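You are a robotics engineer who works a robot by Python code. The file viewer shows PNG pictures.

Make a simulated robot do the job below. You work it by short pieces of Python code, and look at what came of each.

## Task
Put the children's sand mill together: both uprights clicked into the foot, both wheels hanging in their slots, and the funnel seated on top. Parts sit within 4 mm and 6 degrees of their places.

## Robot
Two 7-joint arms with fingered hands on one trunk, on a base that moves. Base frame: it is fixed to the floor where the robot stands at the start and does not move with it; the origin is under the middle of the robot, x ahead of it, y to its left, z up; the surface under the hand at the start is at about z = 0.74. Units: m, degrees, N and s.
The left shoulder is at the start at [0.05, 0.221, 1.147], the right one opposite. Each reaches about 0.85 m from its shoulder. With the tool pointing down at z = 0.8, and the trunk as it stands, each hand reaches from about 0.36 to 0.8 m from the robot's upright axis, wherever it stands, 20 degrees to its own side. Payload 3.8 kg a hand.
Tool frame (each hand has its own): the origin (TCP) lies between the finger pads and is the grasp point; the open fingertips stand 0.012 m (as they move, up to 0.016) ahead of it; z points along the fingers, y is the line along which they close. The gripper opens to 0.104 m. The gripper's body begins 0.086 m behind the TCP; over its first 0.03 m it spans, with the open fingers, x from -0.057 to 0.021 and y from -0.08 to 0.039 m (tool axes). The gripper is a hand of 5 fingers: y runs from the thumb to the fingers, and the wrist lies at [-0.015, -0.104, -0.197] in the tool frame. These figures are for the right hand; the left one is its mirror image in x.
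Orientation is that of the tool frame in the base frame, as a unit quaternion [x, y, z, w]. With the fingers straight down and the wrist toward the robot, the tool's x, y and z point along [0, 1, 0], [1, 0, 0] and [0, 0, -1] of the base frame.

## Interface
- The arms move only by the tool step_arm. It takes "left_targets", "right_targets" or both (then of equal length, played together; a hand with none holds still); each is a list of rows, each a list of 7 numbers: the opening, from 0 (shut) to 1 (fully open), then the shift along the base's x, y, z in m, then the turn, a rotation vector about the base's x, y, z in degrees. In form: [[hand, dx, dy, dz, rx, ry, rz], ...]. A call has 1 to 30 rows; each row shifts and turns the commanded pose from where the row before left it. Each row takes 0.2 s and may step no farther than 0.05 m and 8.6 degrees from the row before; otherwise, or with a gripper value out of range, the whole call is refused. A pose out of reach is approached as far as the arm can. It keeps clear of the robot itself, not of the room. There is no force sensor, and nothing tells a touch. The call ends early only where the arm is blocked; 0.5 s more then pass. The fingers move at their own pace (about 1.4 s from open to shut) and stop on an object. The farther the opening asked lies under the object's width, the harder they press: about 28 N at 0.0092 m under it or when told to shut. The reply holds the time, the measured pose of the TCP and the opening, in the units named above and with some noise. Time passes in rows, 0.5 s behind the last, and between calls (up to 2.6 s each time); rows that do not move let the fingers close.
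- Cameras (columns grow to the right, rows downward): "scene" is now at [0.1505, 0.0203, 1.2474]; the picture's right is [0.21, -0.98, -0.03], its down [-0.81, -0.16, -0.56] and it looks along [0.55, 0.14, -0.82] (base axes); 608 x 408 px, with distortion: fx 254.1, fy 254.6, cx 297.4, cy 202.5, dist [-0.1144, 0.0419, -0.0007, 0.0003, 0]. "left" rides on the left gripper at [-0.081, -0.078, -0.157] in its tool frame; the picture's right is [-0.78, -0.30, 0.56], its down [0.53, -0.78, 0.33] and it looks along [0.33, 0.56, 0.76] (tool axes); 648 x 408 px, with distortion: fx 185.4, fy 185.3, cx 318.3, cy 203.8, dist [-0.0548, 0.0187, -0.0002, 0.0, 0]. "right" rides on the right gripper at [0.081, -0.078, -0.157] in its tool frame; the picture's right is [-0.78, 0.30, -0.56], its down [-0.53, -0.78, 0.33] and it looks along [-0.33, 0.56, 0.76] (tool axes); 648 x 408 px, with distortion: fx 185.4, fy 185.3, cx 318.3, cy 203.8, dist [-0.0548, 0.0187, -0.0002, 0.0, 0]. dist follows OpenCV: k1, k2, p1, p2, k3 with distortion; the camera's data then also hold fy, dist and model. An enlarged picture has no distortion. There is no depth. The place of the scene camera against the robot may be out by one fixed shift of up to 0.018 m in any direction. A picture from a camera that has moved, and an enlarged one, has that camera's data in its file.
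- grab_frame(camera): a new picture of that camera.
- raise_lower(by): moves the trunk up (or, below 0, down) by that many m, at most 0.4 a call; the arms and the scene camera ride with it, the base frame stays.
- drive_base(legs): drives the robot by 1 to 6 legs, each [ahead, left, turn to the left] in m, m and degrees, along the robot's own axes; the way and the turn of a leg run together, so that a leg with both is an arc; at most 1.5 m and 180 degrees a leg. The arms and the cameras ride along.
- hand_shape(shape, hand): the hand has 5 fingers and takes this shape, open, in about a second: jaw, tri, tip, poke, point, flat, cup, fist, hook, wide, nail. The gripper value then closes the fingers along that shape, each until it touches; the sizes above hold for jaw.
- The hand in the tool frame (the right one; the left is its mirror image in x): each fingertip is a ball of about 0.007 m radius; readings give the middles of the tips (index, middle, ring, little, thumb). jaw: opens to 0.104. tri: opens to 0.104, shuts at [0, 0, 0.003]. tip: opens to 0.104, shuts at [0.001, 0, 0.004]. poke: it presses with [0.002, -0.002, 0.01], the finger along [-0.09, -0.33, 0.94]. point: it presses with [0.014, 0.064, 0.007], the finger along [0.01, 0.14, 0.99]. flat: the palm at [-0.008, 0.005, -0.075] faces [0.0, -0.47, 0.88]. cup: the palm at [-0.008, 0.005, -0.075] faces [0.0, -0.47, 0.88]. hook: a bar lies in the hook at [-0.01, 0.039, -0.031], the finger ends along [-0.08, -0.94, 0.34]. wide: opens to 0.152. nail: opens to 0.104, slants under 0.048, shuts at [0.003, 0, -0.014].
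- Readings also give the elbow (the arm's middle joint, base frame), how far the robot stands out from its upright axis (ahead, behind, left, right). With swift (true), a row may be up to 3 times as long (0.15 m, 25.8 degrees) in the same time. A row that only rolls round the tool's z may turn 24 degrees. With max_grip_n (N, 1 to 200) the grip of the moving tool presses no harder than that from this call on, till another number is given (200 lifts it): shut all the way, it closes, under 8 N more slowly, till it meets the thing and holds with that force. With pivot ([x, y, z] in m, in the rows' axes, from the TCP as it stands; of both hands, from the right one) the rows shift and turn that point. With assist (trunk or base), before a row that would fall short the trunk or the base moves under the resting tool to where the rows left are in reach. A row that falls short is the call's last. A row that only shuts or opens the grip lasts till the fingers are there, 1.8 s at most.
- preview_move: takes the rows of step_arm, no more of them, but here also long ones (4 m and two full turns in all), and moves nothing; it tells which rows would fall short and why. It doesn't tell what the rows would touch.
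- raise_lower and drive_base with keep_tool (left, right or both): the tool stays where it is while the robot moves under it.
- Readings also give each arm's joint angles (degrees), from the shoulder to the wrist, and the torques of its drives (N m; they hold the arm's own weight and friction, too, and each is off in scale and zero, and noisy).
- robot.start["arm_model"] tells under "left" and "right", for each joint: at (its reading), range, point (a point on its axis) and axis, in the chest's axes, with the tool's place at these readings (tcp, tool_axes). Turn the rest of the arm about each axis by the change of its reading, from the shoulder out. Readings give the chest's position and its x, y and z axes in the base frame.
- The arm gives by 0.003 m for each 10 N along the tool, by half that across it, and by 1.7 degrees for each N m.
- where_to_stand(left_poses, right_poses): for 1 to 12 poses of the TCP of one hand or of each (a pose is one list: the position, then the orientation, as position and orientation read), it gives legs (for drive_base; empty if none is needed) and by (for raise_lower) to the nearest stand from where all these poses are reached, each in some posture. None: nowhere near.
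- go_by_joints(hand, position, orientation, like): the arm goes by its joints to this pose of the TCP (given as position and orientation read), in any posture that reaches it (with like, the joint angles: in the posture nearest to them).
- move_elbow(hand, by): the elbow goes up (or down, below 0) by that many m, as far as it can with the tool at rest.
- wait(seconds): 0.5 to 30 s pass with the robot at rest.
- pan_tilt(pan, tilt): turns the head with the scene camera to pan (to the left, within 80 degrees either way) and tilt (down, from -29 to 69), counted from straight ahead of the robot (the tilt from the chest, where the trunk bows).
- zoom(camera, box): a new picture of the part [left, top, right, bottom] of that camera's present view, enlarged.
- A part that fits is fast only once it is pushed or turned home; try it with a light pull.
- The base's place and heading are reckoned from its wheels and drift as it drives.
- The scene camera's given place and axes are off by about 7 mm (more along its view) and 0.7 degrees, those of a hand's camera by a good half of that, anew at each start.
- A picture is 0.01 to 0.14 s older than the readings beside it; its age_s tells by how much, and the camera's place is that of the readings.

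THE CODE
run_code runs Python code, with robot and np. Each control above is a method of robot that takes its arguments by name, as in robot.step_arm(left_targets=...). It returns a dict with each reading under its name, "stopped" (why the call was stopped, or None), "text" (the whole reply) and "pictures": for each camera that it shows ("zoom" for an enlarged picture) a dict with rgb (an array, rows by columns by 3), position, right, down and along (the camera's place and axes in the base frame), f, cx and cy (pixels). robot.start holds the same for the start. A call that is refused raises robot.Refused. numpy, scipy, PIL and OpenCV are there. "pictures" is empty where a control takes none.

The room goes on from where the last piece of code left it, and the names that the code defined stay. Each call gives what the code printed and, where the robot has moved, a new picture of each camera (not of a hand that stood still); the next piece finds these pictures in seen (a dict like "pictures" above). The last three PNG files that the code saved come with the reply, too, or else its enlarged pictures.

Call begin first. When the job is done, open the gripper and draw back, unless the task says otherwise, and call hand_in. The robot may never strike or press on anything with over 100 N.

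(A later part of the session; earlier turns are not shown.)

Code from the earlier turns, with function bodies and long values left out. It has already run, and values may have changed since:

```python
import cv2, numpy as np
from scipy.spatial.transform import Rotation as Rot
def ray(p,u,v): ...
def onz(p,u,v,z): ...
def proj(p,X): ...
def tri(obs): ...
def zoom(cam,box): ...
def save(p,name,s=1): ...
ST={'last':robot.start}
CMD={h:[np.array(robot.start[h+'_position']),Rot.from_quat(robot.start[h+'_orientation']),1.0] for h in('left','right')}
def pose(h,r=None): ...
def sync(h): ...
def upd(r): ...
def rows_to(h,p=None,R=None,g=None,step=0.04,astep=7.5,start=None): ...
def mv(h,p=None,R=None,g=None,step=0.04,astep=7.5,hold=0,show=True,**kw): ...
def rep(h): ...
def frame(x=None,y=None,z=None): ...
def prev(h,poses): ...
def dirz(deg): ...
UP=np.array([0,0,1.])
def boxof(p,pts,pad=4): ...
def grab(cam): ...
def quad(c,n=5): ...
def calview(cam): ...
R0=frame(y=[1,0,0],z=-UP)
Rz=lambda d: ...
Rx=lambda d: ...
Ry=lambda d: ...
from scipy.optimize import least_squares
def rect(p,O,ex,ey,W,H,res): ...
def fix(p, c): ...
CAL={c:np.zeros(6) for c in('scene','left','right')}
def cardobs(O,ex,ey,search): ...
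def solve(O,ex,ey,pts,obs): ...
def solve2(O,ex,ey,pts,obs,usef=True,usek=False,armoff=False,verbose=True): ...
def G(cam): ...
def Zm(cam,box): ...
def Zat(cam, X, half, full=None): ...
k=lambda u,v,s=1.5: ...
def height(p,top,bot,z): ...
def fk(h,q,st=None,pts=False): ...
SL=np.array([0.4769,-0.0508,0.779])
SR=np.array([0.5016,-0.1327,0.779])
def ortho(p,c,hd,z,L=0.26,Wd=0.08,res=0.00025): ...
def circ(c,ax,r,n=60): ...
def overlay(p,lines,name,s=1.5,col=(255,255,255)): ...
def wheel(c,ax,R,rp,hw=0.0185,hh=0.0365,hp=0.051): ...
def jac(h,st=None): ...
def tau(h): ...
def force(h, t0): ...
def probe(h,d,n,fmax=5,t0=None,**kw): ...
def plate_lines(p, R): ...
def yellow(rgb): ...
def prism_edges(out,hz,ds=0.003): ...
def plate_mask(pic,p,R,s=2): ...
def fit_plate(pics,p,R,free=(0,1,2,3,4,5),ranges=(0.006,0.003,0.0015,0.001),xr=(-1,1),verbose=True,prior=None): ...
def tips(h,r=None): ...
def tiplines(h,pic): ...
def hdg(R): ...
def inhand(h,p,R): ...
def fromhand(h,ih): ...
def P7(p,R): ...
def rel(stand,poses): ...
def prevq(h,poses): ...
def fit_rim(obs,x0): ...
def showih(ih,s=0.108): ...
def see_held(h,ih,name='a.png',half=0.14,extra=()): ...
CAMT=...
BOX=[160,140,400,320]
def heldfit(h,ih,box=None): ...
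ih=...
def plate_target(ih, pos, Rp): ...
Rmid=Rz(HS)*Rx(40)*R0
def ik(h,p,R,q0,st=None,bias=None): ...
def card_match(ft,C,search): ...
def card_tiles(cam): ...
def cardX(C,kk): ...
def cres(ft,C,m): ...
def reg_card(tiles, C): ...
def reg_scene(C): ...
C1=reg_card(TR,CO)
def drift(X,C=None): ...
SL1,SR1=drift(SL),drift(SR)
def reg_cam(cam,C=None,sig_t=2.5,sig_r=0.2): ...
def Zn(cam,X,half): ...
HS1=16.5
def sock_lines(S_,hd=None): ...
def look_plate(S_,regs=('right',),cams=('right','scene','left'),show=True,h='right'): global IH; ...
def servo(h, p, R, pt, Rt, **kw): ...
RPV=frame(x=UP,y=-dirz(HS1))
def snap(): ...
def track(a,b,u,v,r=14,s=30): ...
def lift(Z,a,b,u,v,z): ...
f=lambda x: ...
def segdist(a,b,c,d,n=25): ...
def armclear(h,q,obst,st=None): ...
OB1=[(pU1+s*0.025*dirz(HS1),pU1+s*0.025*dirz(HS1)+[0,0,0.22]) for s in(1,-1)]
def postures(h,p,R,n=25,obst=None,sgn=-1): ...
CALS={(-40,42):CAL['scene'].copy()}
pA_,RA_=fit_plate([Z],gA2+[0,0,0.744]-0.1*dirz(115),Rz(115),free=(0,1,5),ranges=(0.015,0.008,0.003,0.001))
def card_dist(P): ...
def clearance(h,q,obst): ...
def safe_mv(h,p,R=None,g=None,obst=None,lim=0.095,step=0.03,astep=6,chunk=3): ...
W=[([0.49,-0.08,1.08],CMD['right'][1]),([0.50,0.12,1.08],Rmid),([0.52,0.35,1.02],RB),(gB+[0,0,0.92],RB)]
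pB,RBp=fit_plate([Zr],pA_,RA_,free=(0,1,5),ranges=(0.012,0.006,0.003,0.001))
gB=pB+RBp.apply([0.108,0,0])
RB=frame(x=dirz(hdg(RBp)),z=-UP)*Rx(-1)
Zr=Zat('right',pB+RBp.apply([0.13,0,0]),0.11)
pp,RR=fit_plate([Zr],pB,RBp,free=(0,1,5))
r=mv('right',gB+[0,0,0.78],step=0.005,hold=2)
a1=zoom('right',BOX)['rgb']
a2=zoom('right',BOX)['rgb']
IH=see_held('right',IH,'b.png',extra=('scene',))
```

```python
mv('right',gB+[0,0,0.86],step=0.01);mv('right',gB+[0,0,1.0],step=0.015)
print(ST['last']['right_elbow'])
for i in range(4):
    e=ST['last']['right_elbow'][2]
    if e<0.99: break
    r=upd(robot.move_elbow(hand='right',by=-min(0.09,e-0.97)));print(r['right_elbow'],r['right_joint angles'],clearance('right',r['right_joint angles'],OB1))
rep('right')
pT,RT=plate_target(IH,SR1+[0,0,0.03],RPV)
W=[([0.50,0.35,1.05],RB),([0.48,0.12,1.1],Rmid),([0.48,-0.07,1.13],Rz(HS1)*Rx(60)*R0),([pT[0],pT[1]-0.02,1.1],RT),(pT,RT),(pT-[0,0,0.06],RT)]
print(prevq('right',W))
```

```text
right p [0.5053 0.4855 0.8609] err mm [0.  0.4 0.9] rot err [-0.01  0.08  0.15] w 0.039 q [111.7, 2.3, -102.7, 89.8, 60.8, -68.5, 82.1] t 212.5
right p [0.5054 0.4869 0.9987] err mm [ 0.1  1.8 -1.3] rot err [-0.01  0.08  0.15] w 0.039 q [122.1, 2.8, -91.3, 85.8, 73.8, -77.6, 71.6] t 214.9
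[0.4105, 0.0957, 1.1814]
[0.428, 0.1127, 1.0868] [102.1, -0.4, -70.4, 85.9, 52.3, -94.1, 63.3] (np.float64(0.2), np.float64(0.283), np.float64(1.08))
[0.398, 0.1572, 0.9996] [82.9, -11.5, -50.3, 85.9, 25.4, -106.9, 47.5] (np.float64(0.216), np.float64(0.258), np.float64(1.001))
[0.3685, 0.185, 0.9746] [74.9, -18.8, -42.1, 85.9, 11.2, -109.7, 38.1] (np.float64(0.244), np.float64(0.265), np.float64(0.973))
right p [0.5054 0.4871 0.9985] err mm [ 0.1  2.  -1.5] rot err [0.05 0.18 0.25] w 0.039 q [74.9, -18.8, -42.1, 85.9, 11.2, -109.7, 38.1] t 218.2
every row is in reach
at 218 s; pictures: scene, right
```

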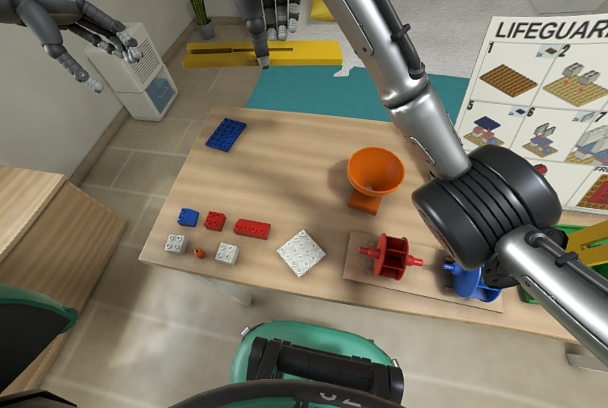

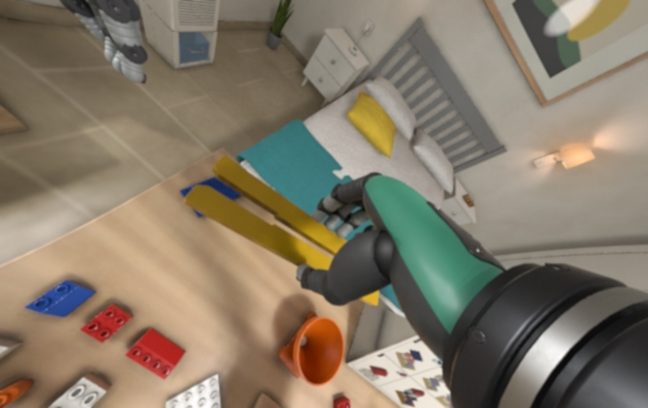

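```python
for p_,R_ in W[:4]:
    if not safe_mv('right',p_,R_,step=0.02,astep=4,chunk=4): break
mv('right',hold=1)
upd(robot.pan_tilt(pan=-40,tilt=42));CAL['scene']=CALS[(-40,42)].copy()
```

```text
[0.503 0.418 1.025] [  81.   -3.  -45.  100.   29. -115.   46.] [0.41 0.12 0.99] (np.float64(0.177), np.float64(0.248), np.float64(0.992))
[0.5  0.35 1.05] [  87.   12.  -46.  110.   46. -115.   52.] [0.44 0.04 1.02] (np.float64(0.11), np.float64(0.257), np.float64(1.022))
would come too near (np.float64(0.046), np.float64(0.262), np.float64(0.987)) [  78.   23.  -30.  122.   56. -115.   56.]
right p [0.4996 0.349  1.0481] err mm [-0.4 -1.  -1.9] rot err [0.09 0.02 0.25] w 0.0389 q [87.3, 11.8, -46.0, 109.8, 46.1, -115.4, 51.8] t 221.3
at 223 s; pictures: scene, right
```

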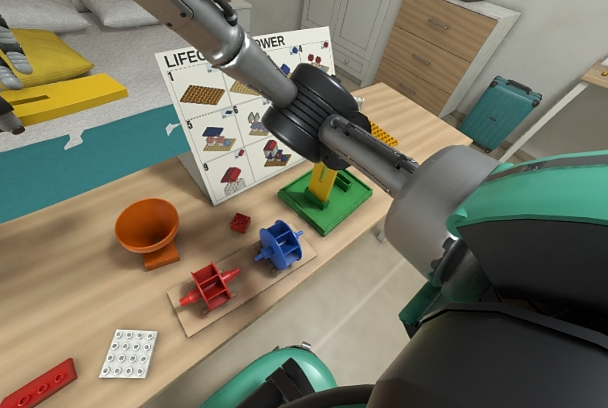

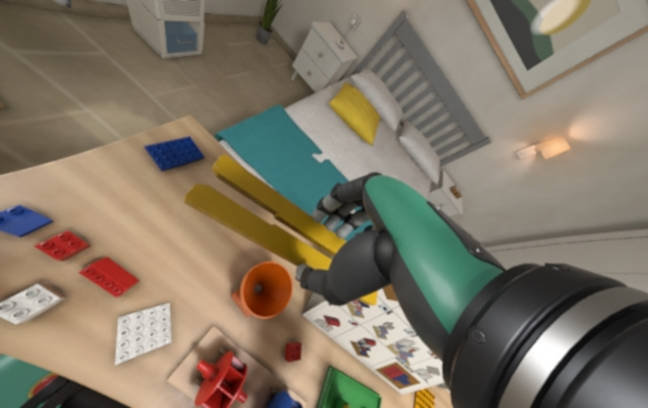

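```python
r=upd(robot.move_elbow(hand='right',by=0.1));print(r['right_elbow'],r['right_joint angles'],clearance('right',r['right_joint angles'],OB1))
ok=safe_mv('right',*W[1],step=0.02,astep=4,chunk=3)
postures('right',W[1][0],W[1][1],20,OB1)
```

```text
[0.4311, -0.0185, 1.1233] [108.5, 25.4, -68.0, 109.8, 67.7, -96.6, 64.1] (np.float64(0.15), np.float64(0.319), np.float64(1.081))
[0.495 0.292 1.062] [104.  40. -60. 119.  74. -93.  67.] [ 0.42 -0.09  1.1 ] (np.float64(0.136), np.float64(0.338), np.float64(1.08))
[0.49  0.235 1.075] [ 97.  55. -50. 126.  83. -86.  66.] [ 0.38 -0.16  1.09] (np.float64(0.161), np.float64(0.372), np.float64(1.081))
[0.485 0.178 1.088] [ 89.  72. -40. 129.  96. -76.  61.] [ 0.31 -0.22  1.08] (np.float64(0.207), np.float64(0.389), np.float64(1.077))
[0.48 0.12 1.1 ] [ 80.  93. -36. 128. 117. -62.  49.] [ 0.21 -0.26  1.1 ] (np.float64(0.252), np.float64(0.399), np.float64(1.081))
[  55.   32.   14.  128.   79. -115.   56.] [ 0.36 -0.1   0.92] margin 0.0 clear 0.086
[  55.   32.   14.  128.   79. -115.   56.] [ 0.36 -0.1   0.92] margin 0.0 clear 0.086
[  55.   32.   14.  128.   79. -115.   56.] [ 0.36 -0.1   0.92] margin 0.0 clear 0.086
[  52.   44.   12.  128.   87. -104.   57.] [ 0.34 -0.15  0.94] margin 11.0 clear 0.122
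[ 49.  53.  10. 128.  92. -96.  57.] [ 0.32 -0.18  0.96] margin 16.0 clear 0.151
[ 44.  68.   9. 128. 100. -82.  56.] [ 0.28 -0.23  1.01] margin 16.0 clear 0.197
[ 165.   92. -120.  128.  114.  -64.   50.] [ 0.22 -0.26  1.09] margin 5.0 clear 0.242
[125.  92. -80. 128. 115. -63.  50.] [ 0.22 -0.26  1.09] margin 16.0 clear 0.245
[ 89.  93. -45. 128. 116. -62.  49.] [ 0.22 -0.26  1.1 ] margin 16.0 clear 0.247
[ 39. 130. -11. 128. 161. -38.  15.] [ 0.14 -0.21  1.26] margin 3.0 clear 0.267
at 229 s; pictures: scene, right
```

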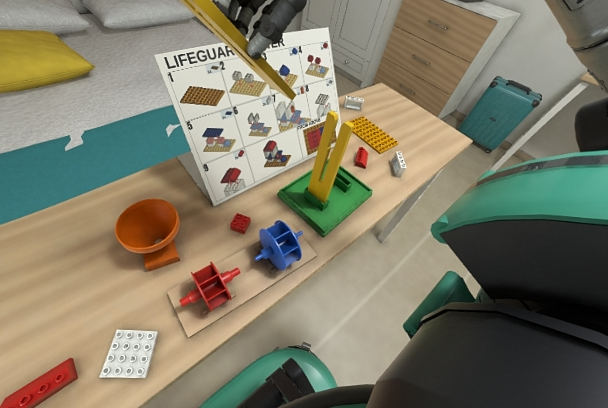

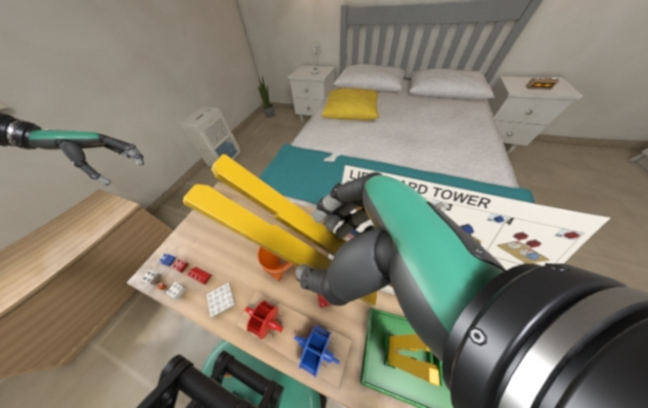

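```python
r=upd(robot.move_elbow(hand='right',by=-0.12));print(r['right_elbow'],r['right_joint angles'],clearance('right',r['right_joint angles'],OB1))
if r['right_joint angles'][1]<85:
    print(prevq('right',W[2:]))
    for p_,R_ in W[2:4]:
        if not safe_mv('right',p_,R_,step=0.02,astep=4,chunk=3): break
```

```text
[0.217, -0.2593, 1.0994] [80.7, 92.9, -34.9, 128.0, 116.7, -62.5, 49.2] (np.float64(0.25), np.float64(0.398), np.float64(1.077))
at 230 s; pictures: scene
```

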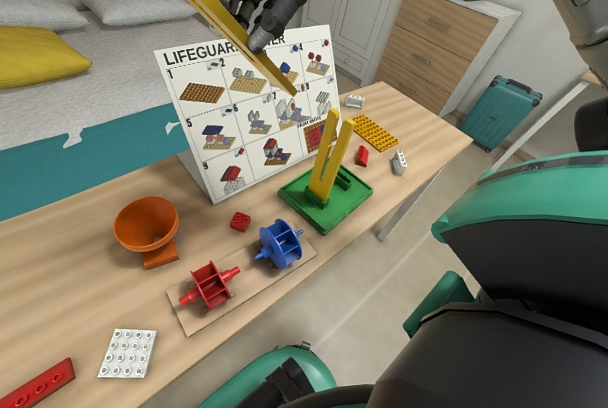

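```python
print(r['text'][:200])
Rback=Rot.from_rotvec(0.25*(RB*Rmid.inv()).as_rotvec())*Rmid
safe_mv('right',[0.485,0.178,1.088],Rback,step=0.02,astep=4)
r=upd(robot.move_elbow(hand='right',by=-0.06));print(r['right_elbow'],r['right_joint angles'],clearance('right',r['right_joint angles'],OB1))
safe_mv('right',*W[1],step=0.02,astep=4)
if ST['last']['right_joint angles'][1]<80:
    r=upd(robot.move_elbow(hand='right',by=-0.04));print(r['right_elbow'],r['right_joint angles'],clearance('right',r['right_joint angles'],OB1))
print(prevq('right',W[2:]))
```

```text
time_s: 229.5
left_position: [0.4198, 0.7153, 0.9819]
left_orientation: [0.683, 0.683, -0.181, 0.184]
left_gripper_width: 0.0689
left_shape: jaw
left_fingertips: [[-0.0056, 0.0424, 0.0044], [0.0109, 0
[0.485 0.178 1.088] [ 86.  71. -36. 129.  95. -78.  62.] [ 0.31 -0.21  1.07] (np.float64(0.199), np.float64(0.387), np.float64(1.067))
[0.3499, -0.1743, 1.01] [70.0, 55.9, -16.0, 128.7, 86.1, -92.3, 61.6] (np.float64(0.143), np.float64(0.36), np.float64(1.009))
[0.48 0.12 1.1 ] [ 47.  63.  10. 128.  97. -88.  57.] [ 0.3  -0.21  0.99] (np.float64(0.18), np.float64(0.397), np.float64(0.988))
[0.3317, -0.1627, 0.9467] [51.9, 48.6, 11.1, 128.4, 89.4, -101.1, 58.2] (np.float64(0.134), np.float64(0.345), np.float64(0.949))
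every row is in reach
at 234 s; pictures: scene, right
```

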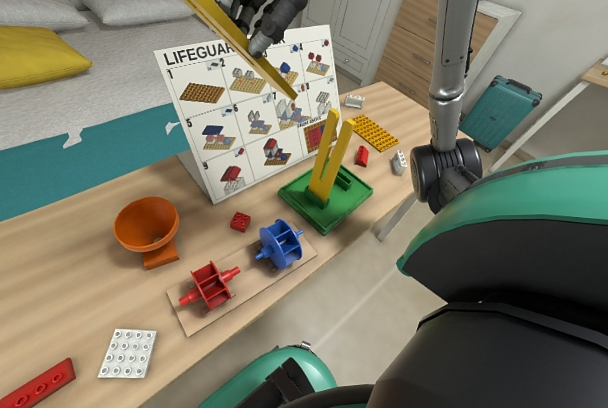

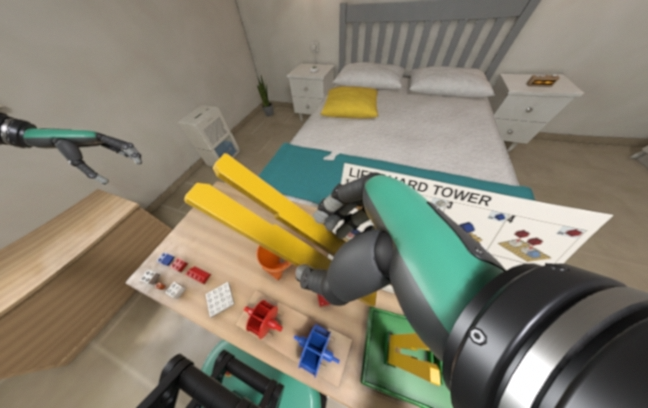

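```python
r=upd(robot.drive_base(legs=[[-0.02,-0.24,0]]));sync('left');sync('right');print(r['robot x, y, heading'],r['right_position'],r['right_elbow'])
upd(robot.pan_tilt(pan=-15,tilt=45))
TR=[fix(t,CAL['right']) for t in card_tiles('right')]+[fix(t,CAL['left']) for t in card_tiles('left')]
C2=reg_card(TR,C1)
```

```text
[0.0585, -0.0102, 11.5] [0.5096, -0.1182, 1.0998] [0.3613, -0.4024, 0.9503]
card n [49, 34, 146, 141] res [np.float64(0.33), np.float64(0.39), np.float64(0.2), np.float64(0.18)] shift [2.8323 2.9486 0.7376] yaw -0.012882005752936897
at 238 s; pictures: scene, right, left, 585_zoom.png, 587_zoom.png, 588_zoom.png
```

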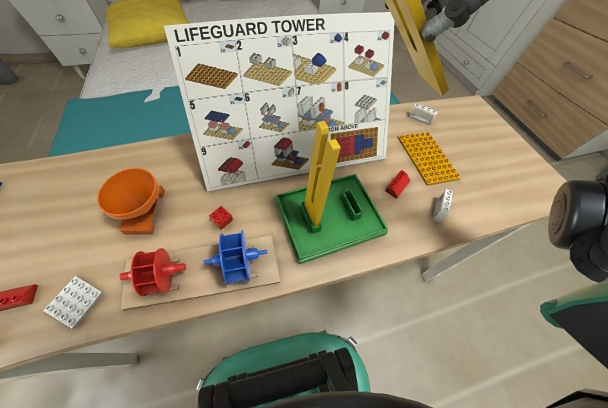

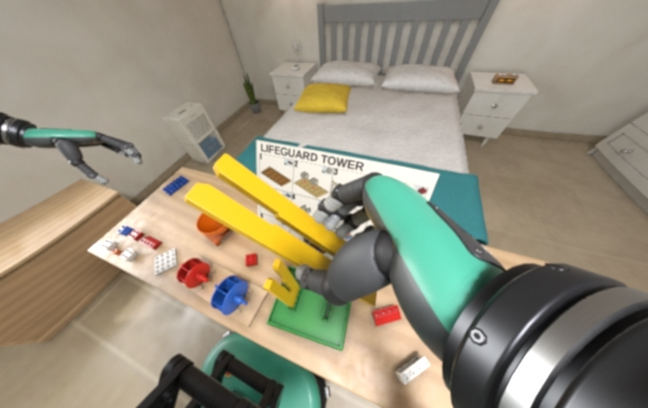

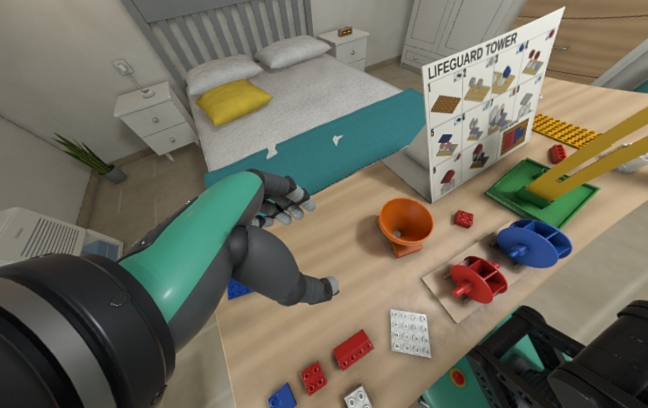

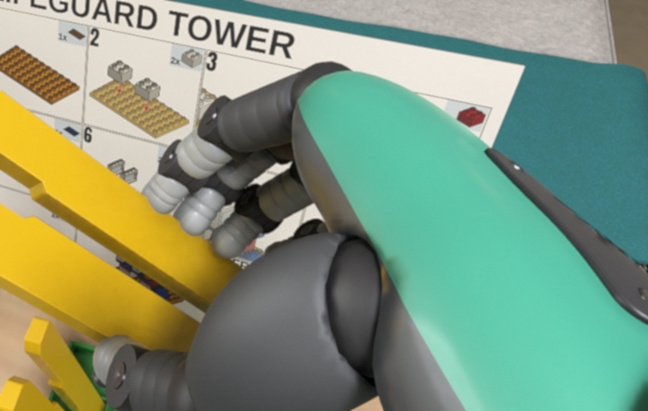

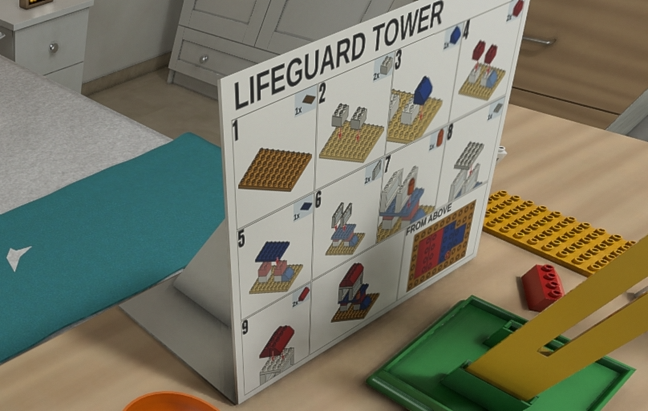

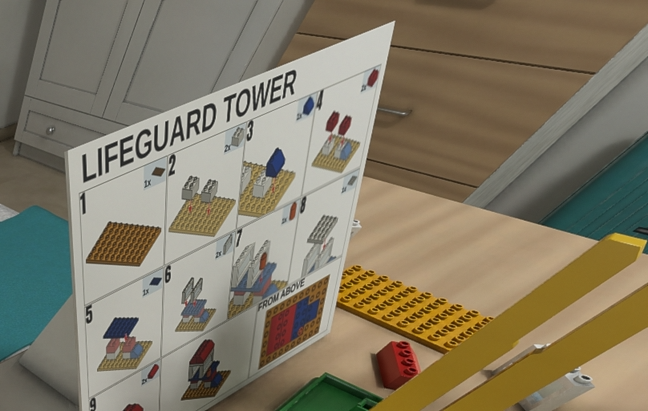

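```python
C1=C2;reg_scene(C1);SL2,SR2=drift(SL),drift(SR);print(SL2,SR2)
Robs=Rz(30)*Rx(-70)*R0
camo=SR2+0.36*dirz(128)+[0,0,0.27];pobs=camo-Robs.apply(CAMT['left'][0]);print(pobs,pobs+Robs.apply([0.015,-0.104,-0.197]))
pobs=pobs+[0,0.02,0]
t=prevq('left',[([0.42,0.3,0.99],Rz(15)*Rx(-55)*R0),(pobs,Robs)]);print(t)
if 'every' in t:
    mv('left',[0.42,0.3,0.99],Rz(15)*Rx(-55)*R0,g=0.3);mv('left',pobs,Robs,hold=1)
NOW={c:reg_cam(c) for c in('left','scene','right')}
ZZ={c:Zn(c,(SL2+SR2)/2,0.085) for c in NOW}
for c in ZZ: overlay(ZZ[c],sock_lines(SL2,16.8)[:1]+sock_lines(SR2,16.8)[:1],c+'.png')
```

```text
scene n [132, 133] res 0.06 [-0.5142  0.2035 -0.0532] [-12.929   -9.2972 -15.8941]
[ 0.4797 -0.0478  0.7797] [ 0.5044 -0.1297  0.7797]
[0.4098 0.089  0.9199] [0.2246 0.2017 0.9732]
left hand would fall short: row 2 (row 2: joint 4 at its end (1 is at the shoulder); short by 0.161 m and 17.0 degrees; the last pose is in reach with the trunk moved by 0.1 m; with assist the robot looks for a place from which the rows are in reach)
left n [146, 141] res 0.04 d [-0.1457  0.0589  0.1982] [ 0.3518 -3.3264  1.4517]
scene n [132, 133] res 0.06 d [0.0269 0.0154 0.0128] [-0.1829  0.2322  0.1011]
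right n [49, 34] res 0.08 d [-0.319   0.0315 -0.0634] [-0.3418 -3.3497  1.0083]
at 238 s; pictures: scene, left.png, scene.png, right.png
```

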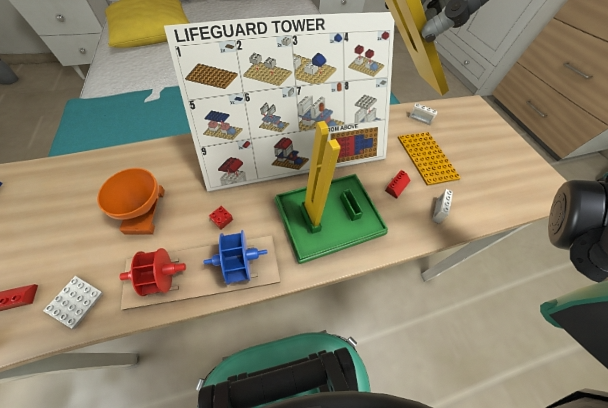

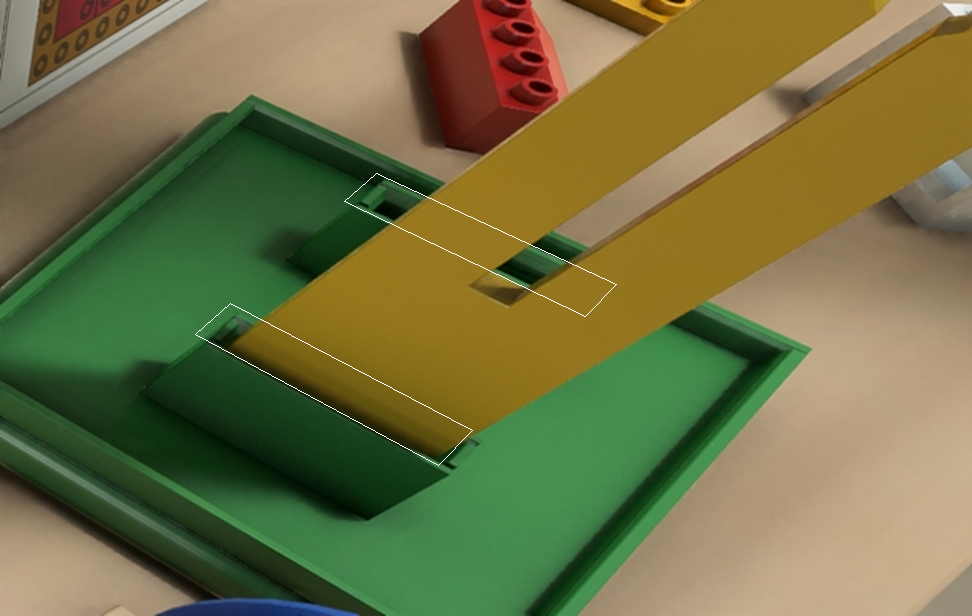

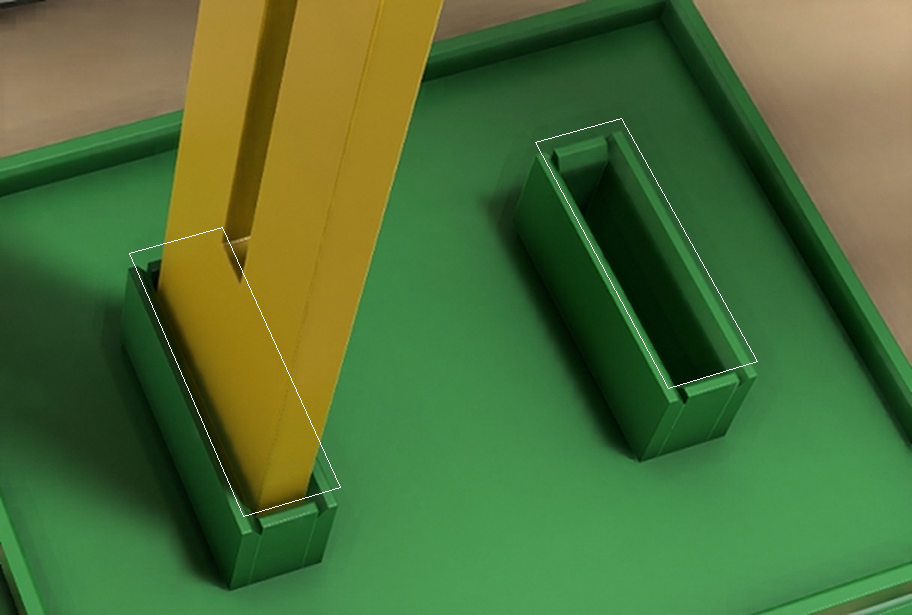

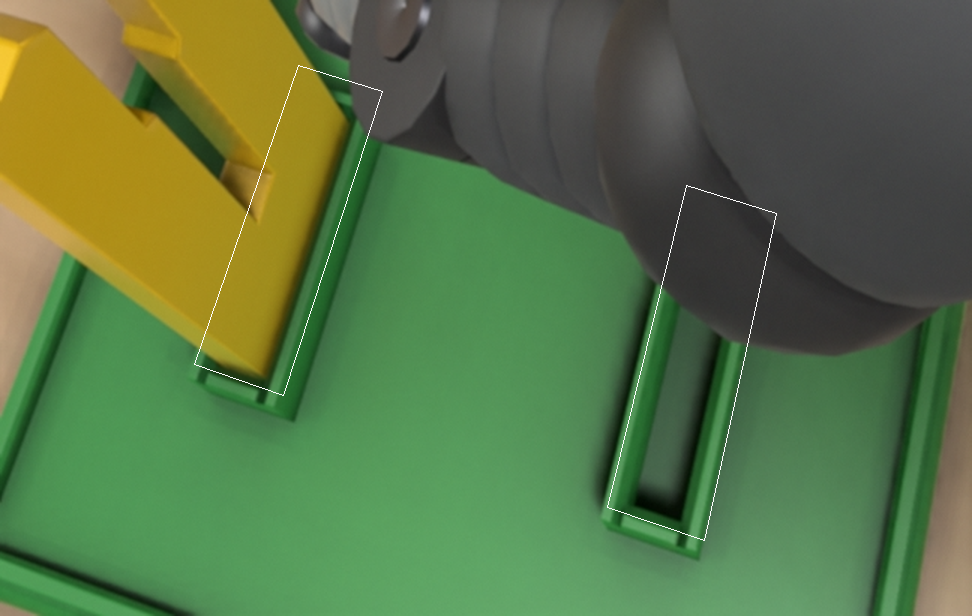

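```python
def fit_foot(obs,S0,hd0):
    def f(x):
        R=Rz(x[3]);return np.concatenate([(proj(Z,x[:3]+R.apply([a*0.0292,s*0.04275+b*0.0095,0]))[0]-k(*uv)) for Z,s,a,b,uv in obs])
    so=least_squares(f,np.r_[S0,hd0],x_scale=[.001,.001,.001,.1]);print(so.x,np.round(so.fun,1));x=so.x;R=Rz(x[3])
    return x[:3]+R.apply([0,0.04275,0]),x[:3]-R.apply([0,0.04275,0]),x[3]
S_,L_,R_=ZZ['scene'],ZZ['left'],ZZ['right']
ob=[(S_,1,1,1,(127,268)),(S_,1,-1,1,(243,533)),(S_,1,-1,-1,(338,504)),(S_,-1,1,1,(535,157)),(S_,-1,1,-1,(621,132)),(S_,-1,-1,-1,(757,376)),(S_,-1,-1,1,(669,402)),(R_,-1,-1,1,(603,519)),(R_,-1,-1,-1,(701,551)),(R_,1,-1,1,(191,377)),(L_,1,1,1,(208,343)),(L_,1,-1,1,(448,475)),(L_,1,-1,-1,(481,441))]
SL2,SR2,HS1=fit_foot(ob,(SL2+SR2)/2,16.8);print(SL2,SR2,HS1)
RPV=frame(x=UP,y=-dirz(HS1))
U1=fit_plate([Zn(c,SL2+[0,0,0.09],0.19) for c in('scene','left')],SL2-[0,0,0.0233],RPV,xr=(0.035,1))
pU1=U1[0];OB1=[(pU1+s*0.025*dirz(HS1),pU1+s*0.025*dirz(HS1)+[0,0,0.22]) for s in(1,-1)]
pT,RT=plate_target(IH,SR2+[0,0,0.03],RPV)
W=[([pT[0],pT[1]-0.03,1.1],RT),(pT+[0,-0.01,0.03],RT),(pT,RT)]
print(prevq('right',W+[(pT-[0,0,0.065],RT)]))
```

```text
[ 0.4894 -0.0886  0.779  17.1151] [ 1.5  0.3  1.1 -0.   2.7 -0.8 -0.2 -1.4 -0.4 -0.8  1.  -1.2 -0.1 -0.1 -1.4  0.5 -2.   1.1 -2.6  1.5 -3.9  0.6 -0.9  0.1 -0.6 -0.7]
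[ 0.4769 -0.0477  0.779 ] [ 0.502  -0.1295  0.779 ] 17.115057800488145
fit n [126, 321] med mm 0.36 p [ 0.4771 -0.0471  0.7567] x [-0.0029  0.0067  1.    ] y [-0.9606 -0.2779 -0.001 ]
every row is in reach
at 238 s; pictures: scene, 611_zoom.png, 613_zoom.png
```

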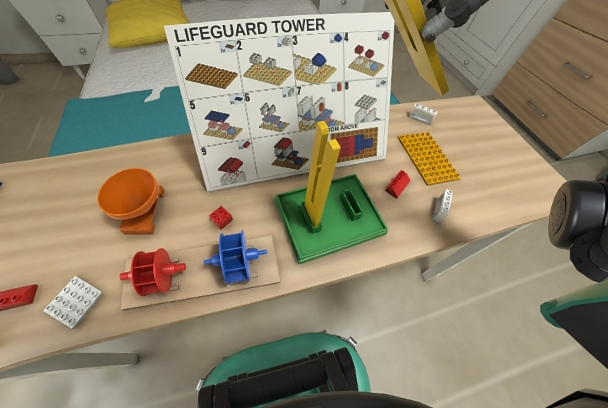

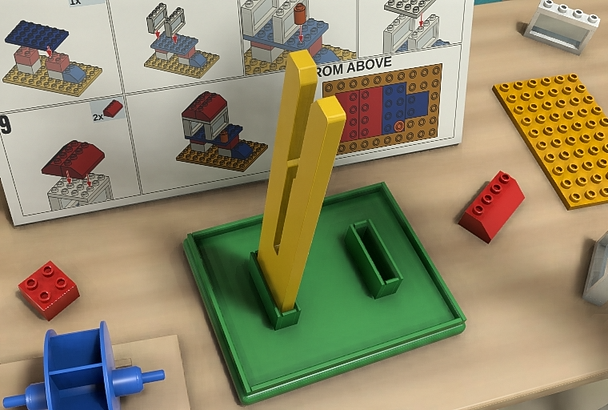

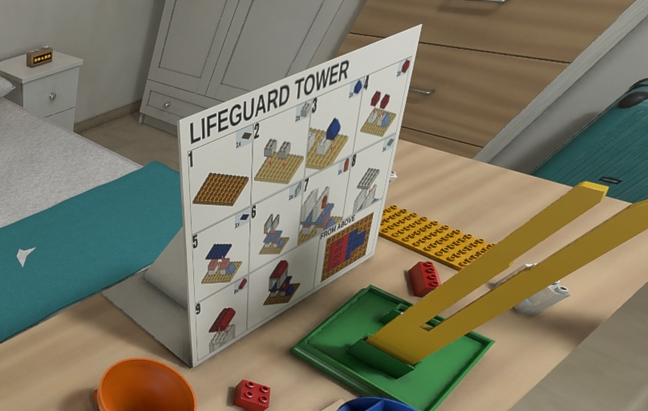

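```python
HS1=16.9;RPV=frame(x=UP,y=-dirz(HS1))
for p_,R_ in W:
    if not safe_mv('right',p_,R_,step=0.015,astep=4,chunk=4): break
mv('right',hold=1)
p,R=look_plate(SR2,cams=('right','scene'))
```

```text
[ 0.507 -0.136  1.1  ] [ 38.  43.  25. 128.  95. -95.  57.] [ 0.33 -0.39  0.9 ] (np.float64(0.317), np.float64(0.386), np.float64(0.903))
[ 0.504 -0.153  1.1  ] [ 30.  33.  34. 128. 100. -93.  57.] [ 0.3  -0.36  0.86] (np.float64(0.313), np.float64(0.374), np.float64(0.86))
[ 0.502 -0.171  1.1  ] [ 25.  23.  40. 127. 104. -90.  58.] [ 0.28 -0.33  0.83] (np.float64(0.311), np.float64(0.366), np.float64(0.827))
[ 0.502 -0.164  1.045] [ 17.  17.  40. 128. 102. -90.  48.] [ 0.24 -0.3   0.81] (np.float64(0.307), np.float64(0.349), np.float64(0.805))
[ 0.502 -0.156  0.99 ] [  9.  13.  38. 126. 102. -88.  38.] [ 0.2  -0.29  0.8 ] (np.float64(0.304), np.float64(0.319), np.float64(0.796))
[ 0.502 -0.151  0.949] [  4.  12.  36. 124. 102. -85.  30.] [ 0.18 -0.29  0.8 ] (np.float64(0.303), np.float64(0.296), np.float64(0.795))
[ 0.502 -0.141  0.919] [ -0.  13.  32. 122. 103. -81.  24.] [ 0.16 -0.3   0.8 ] (np.float64(0.299), np.float64(0.277), np.float64(0.798))
right p [ 0.5017 -0.1407  0.9215] err mm [0.1 0.2 3. ] rot err [ 0.12  0.2  -0.21] w 0.0393 q [-0.2, 13.3, 32.5, 121.7, 103.0, -80.8, 24.2] t 247.5
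right n [80, 108] res 0.11 d [-0.3656 -0.0709 -0.0333] [ 0.6065 -4.1344  0.1033]
fit n [155, 188, 11, 26] med mm 0.29 p [ 0.5004 -0.1251  0.8131] x [ 0.0191 -0.0644  0.9977] y [-0.9581 -0.2864 -0.0001]
in hand: origin [-107.3    2.2   21.7] grasp pt [-0.2  3.2  8.1] rot [0.35 7.22 0.5 ]
end vs socket (long,thick,z) mm [-0.3  4.6 34.1] rot err [ 3.85 -0.02 -0.26]
at 248 s; pictures: scene, right, 0c.png, 1c.png
```

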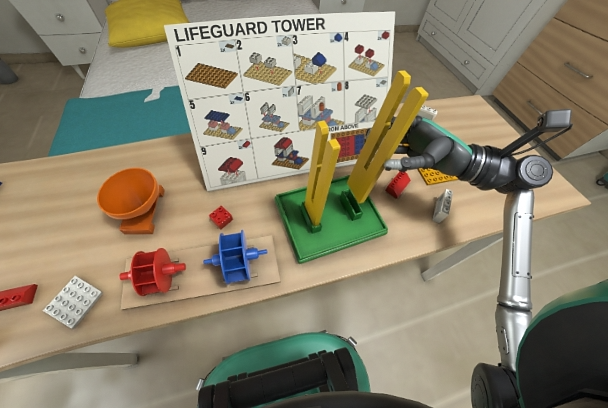

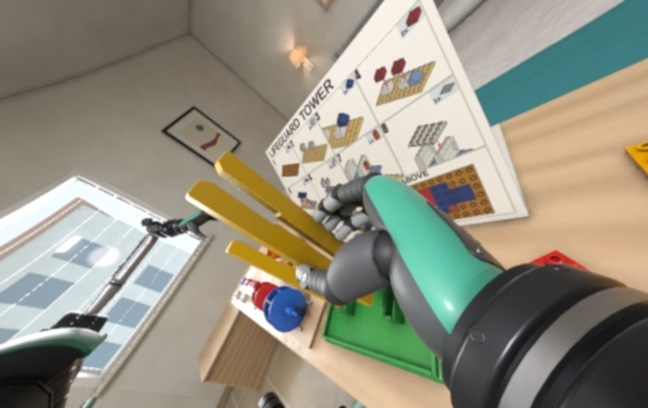

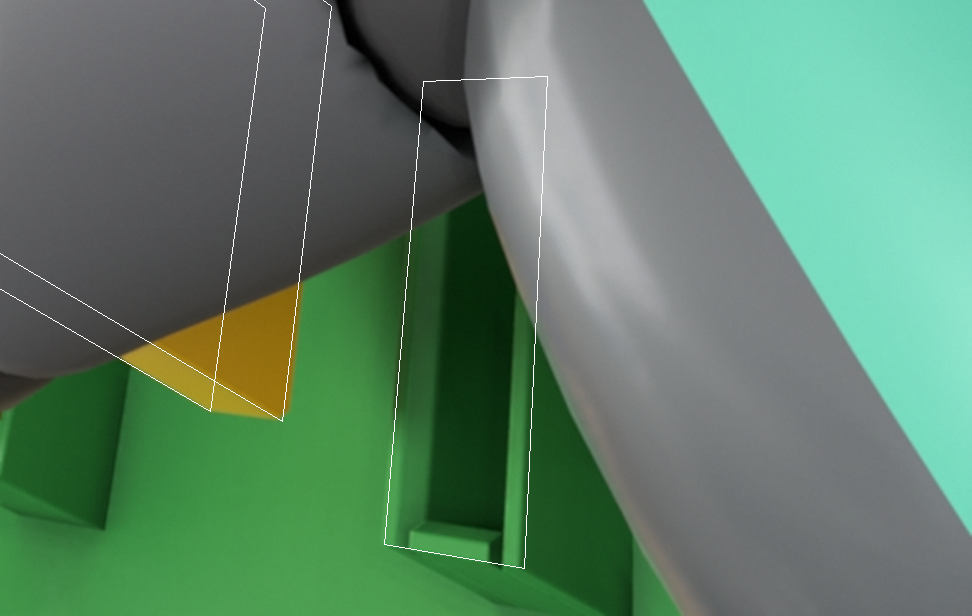

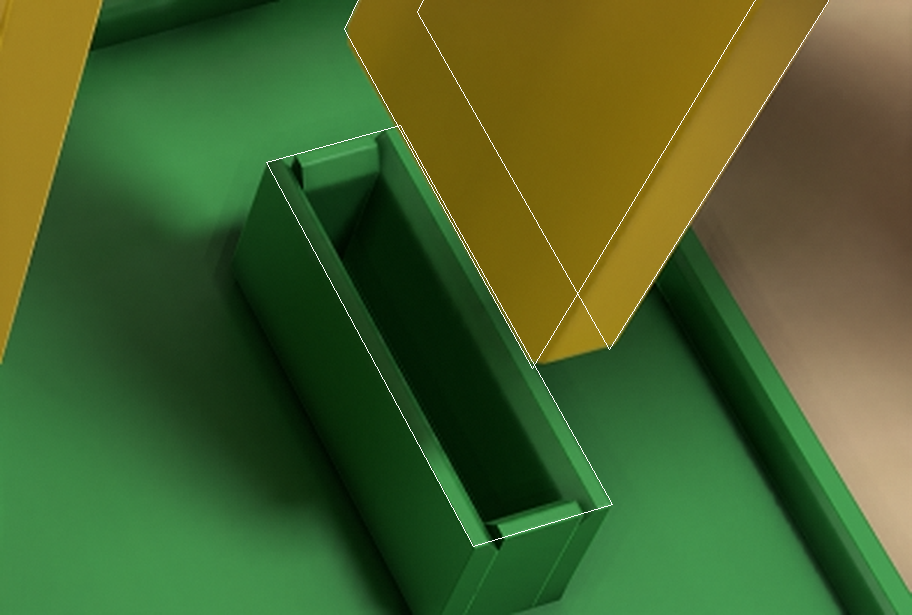

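```python
servo('right',p,R,SR2+[0,0,0.02],RPV,step=0.006,astep=1.5,hold=1)
p,R=look_plate(SR2,cams=('right','scene'),show=False)
servo('right',p,R,SR2+[0,0,0.004],RPV,step=0.005,astep=1.5,hold=2)
p,R=look_plate(SR2,cams=('right','scene'))
```

```text
right p [ 0.5    -0.1366  0.9048] err mm [-1.2  1.6 -0.3] rot err [ 0.15  0.08 -0.12] w 0.0393 q [-1.0, 14.0, 31.7, 121.8, 100.8, -81.1, 21.7] t 248.4
right n [88, 110] res 0.07 d [-0.3313 -0.151   0.027 ] [ 0.9457 -4.6534 -0.7581]
fit n [159, 176, 11, 34] med mm 0.37 p [ 0.5006 -0.1291  0.7972] x [ 0.     -0.0015  1.    ] y [-0.9552 -0.2959 -0.0004]
in hand: origin [-105.9    1.5   20.5] grasp pt [1.2 2.6 6.7] rot [0.56 7.31 0.56]
end vs socket (long,thick,z) mm [-1.3  0.7 18.2] rot err [ 0.09 -0.03  0.31]
right p [ 0.5017 -0.1378  0.8903] err mm [-1.   0.6 -0.7] rot err [ 0.14 -0.04  0.2 ] w 0.0392 q [-1.4, 13.3, 31.0, 120.1, 100.5, -81.1, 19.2] t 249.5
right n [92, 117] res 0.09 d [-0.3514 -0.0205  0.019 ] [ 0.5506 -3.8685 -0.2755]
fit n [165, 179, 13, 43] med mm 0.31 p [ 0.5034 -0.1302  0.7829] x [-0.0099  0.0097  0.9999] y [-0.9549 -0.2967 -0.0066]
in hand: origin [-105.7    2.4   20.5] grasp pt [1.5 3.1 8. ] rot [0.59 6.65 0.3 ]
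end vs socket (long,thick,z) mm [ 1.1 -1.1  3.9] rot err [-0.7  -0.38  0.36]
at 250 s; pictures: scene, right, 0c.png, 1c.png
```

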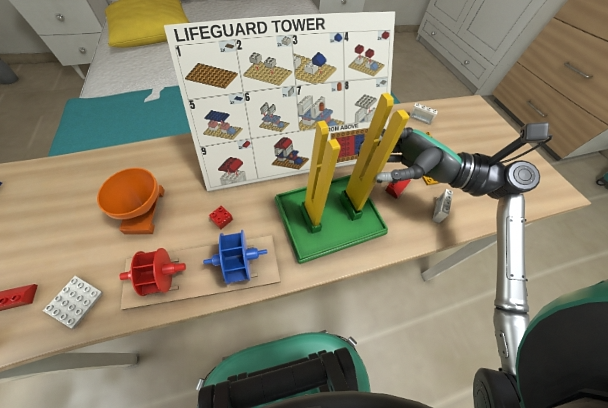

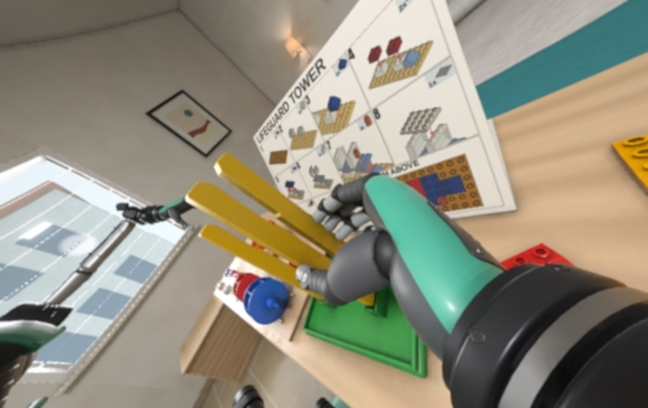

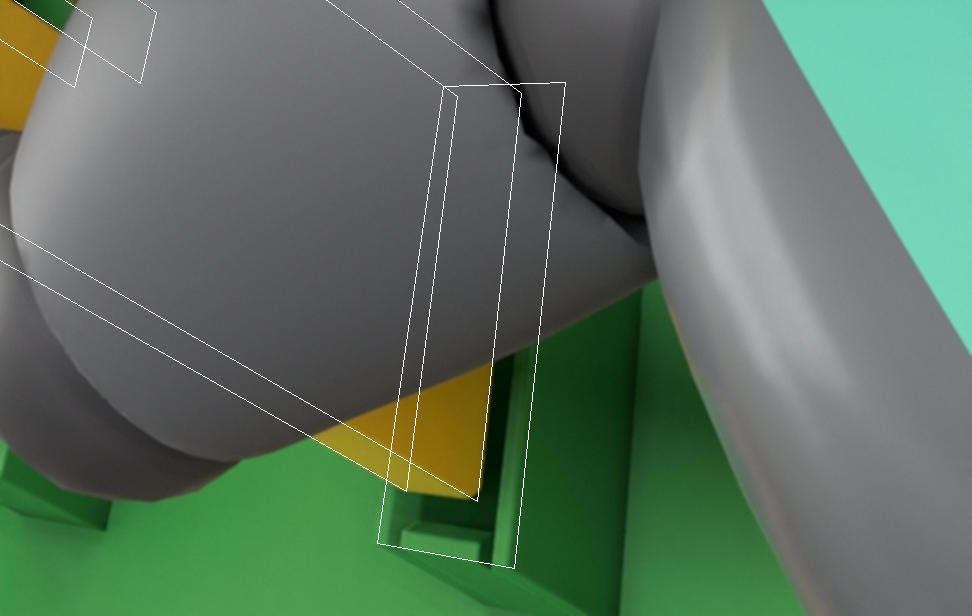

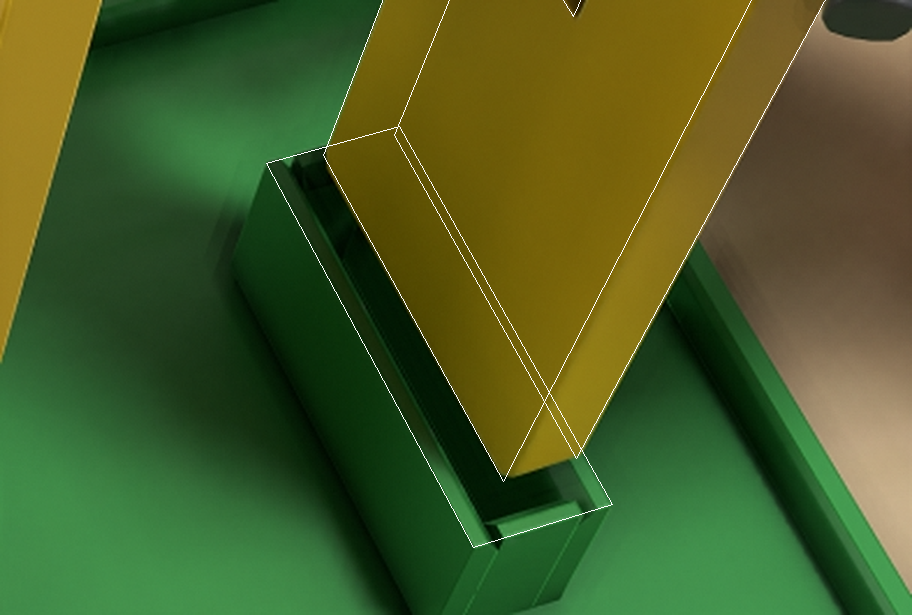

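```python
mv('right',CMD['right'][0]+Rz(HS1).apply([-0.0008,0.0007,-0.002]))
t0=probe('right',[0,0,-0.003],7,4)
p,R=look_plate(SR2,cams=('right','scene'),show=False)
if p[2]-SR2[2]<-0.012:
    probe('right',[0,0,-0.002],10,17,t0=t0)
    p,R=look_plate(SR2,cams=('right','scene'))
```

```text
right p [ 0.5003 -0.1363  0.8881] err mm [-1.4  1.6 -0.9] rot err [ 0.14 -0.04  0.2 ] w 0.0392 q [-1.6, 13.2, 31.0, 120.0, 100.5, -81.1, 18.8] t 250.2
cmd [ 0.5017 -0.1379  0.886 ] err [-0.2 -0.2 -0.2] rot [0.2 0.1 0.2] F [0. 0. 0.] w 0.0392
cmd [ 0.5017 -0.1379  0.883 ] err [-1.2  1.7 -0.3] rot [0.2 0.1 0.2] F [-0.  -0.5 -0.2] w 0.0392
cmd [ 0.5017 -0.1379  0.88  ] err [-1.  1.  0.] rot [0.2 0.1 0.2] F [-0.2 -1.2 -0.3] w 0.0392
cmd [ 0.5017 -0.1379  0.877 ] err [ 0.8 -0.6  0.6] rot [0.2 0.1 0.2] F [-0.3 -1.8 -0. ] w 0.0392
cmd [ 0.5017 -0.1379  0.874 ] err [ 0.9 -0.1  0.3] rot [0.2 0.1 0.2] F [ 0.4 -0.1 -0. ] w 0.0388
cmd [ 0.5017 -0.1379  0.871 ] err [-0.5  1.5  1.8] rot [0.2 0.1 0.2] F [ 0.4  0.1 -0.3] w 0.0389
cmd [ 0.5017 -0.1379  0.868 ] err [-0.4 -0.9 -0.1] rot [0.2 0.1 0.2] F [ 0.1 -0.2 -0.4] w 0.0389
right n [94, 119] res 0.08 d [-0.3286 -0.0309 -0.0048] [-0.6433 -5.3049  0.4521]
fit n [156, 157, 14, 30] med mm 0.27 p [ 0.5025 -0.1292  0.7615] x [ 0.0008 -0.0136  0.9999] y [-0.9573 -0.2889 -0.0032]
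in hand: origin [-104.5    2.7   22.2] grasp pt [2.4 3.5 7.2] rot [0.13 7.98 0.43]
end vs socket (long,thick,z) mm [  0.5   0.1 -17.5] rot err [ 0.76 -0.18 -0.11]
cmd [ 0.5017 -0.1379  0.866 ] err [-0.5 -0.2  0.9] rot [0.2 0.1 0.2] F [ 0.3 -0.  -0.8] w 0.0389
cmd [ 0.5017 -0.1379  0.864 ] err [ 0.3 -0.2  0.4] rot [0.1 0.1 0.1] F [ 0.4  0.3 -0.5] w 0.0389
cmd [ 0.5017 -0.1379  0.862 ] err [-0.5  0.6  2.1] rot [ 0.1 -0.   0.2] F [ 0.5 -0.9 -2.9] w 0.0389
cmd [ 0.5017 -0.1379  0.86  ] err [-0.6  1.2  2.7] rot [ 0.3 -0.1  0.2] F [ 1.5 -0.5 -6.1] w 0.0388
cmd [ 0.5017 -0.1379  0.858 ] err [-2.2  2.1  4.3] rot [ 0.3 -0.4  0. ] F [-0.2 -0.7 -8.3] w 0.0388
cmd [ 0.5017 -0.1379  0.856 ] err [-1.5  0.8  5.3] rot [ 0.4 -0.5  0. ] F [ -0.9  -3.3 -11.5] w 0.0391
cmd [ 0.5017 -0.1379  0.854 ] err [-1.3  0.8  6.8] rot [ 0.6 -0.7  0.2] F [  0.7  -2.2 -14.6] w 0.0391
cmd [ 0.5017 -0.1379  0.852 ] err [-2.2  0.4  8.5] rot [ 0.5 -0.8  0.1] F [ -0.5  -1.6 -16. ] w 0.039
cmd [ 0.5017 -0.1379  0.85  ] err [-1.8  0.8  8. ] rot [ 0.8 -1.2  0.2] F [ -0.5  -0.9 -18.4] w 0.039
right n [98, 121] res 0.09 d [-0.322   0.0051 -0.0614] [ 1.1227 -5.0511  0.0993]
fit n [154, 150, 14, 29] med mm 0.3 p [ 0.502  -0.1294  0.7567] x [-0.0039  0.0079  1.    ] y [-0.9566 -0.2913 -0.0014]
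in hand: origin [-99.8   0.6  19.2] grasp pt [7.5 4.3 6.9] rot [0.4  6.59 1.94]
end vs socket (long,thick,z) mm [ -0.    0.1 -22.3] rot err [-0.5  -0.08  0.04]
at 260 s; pictures: scene, right, 0c.png, 1c.png
```

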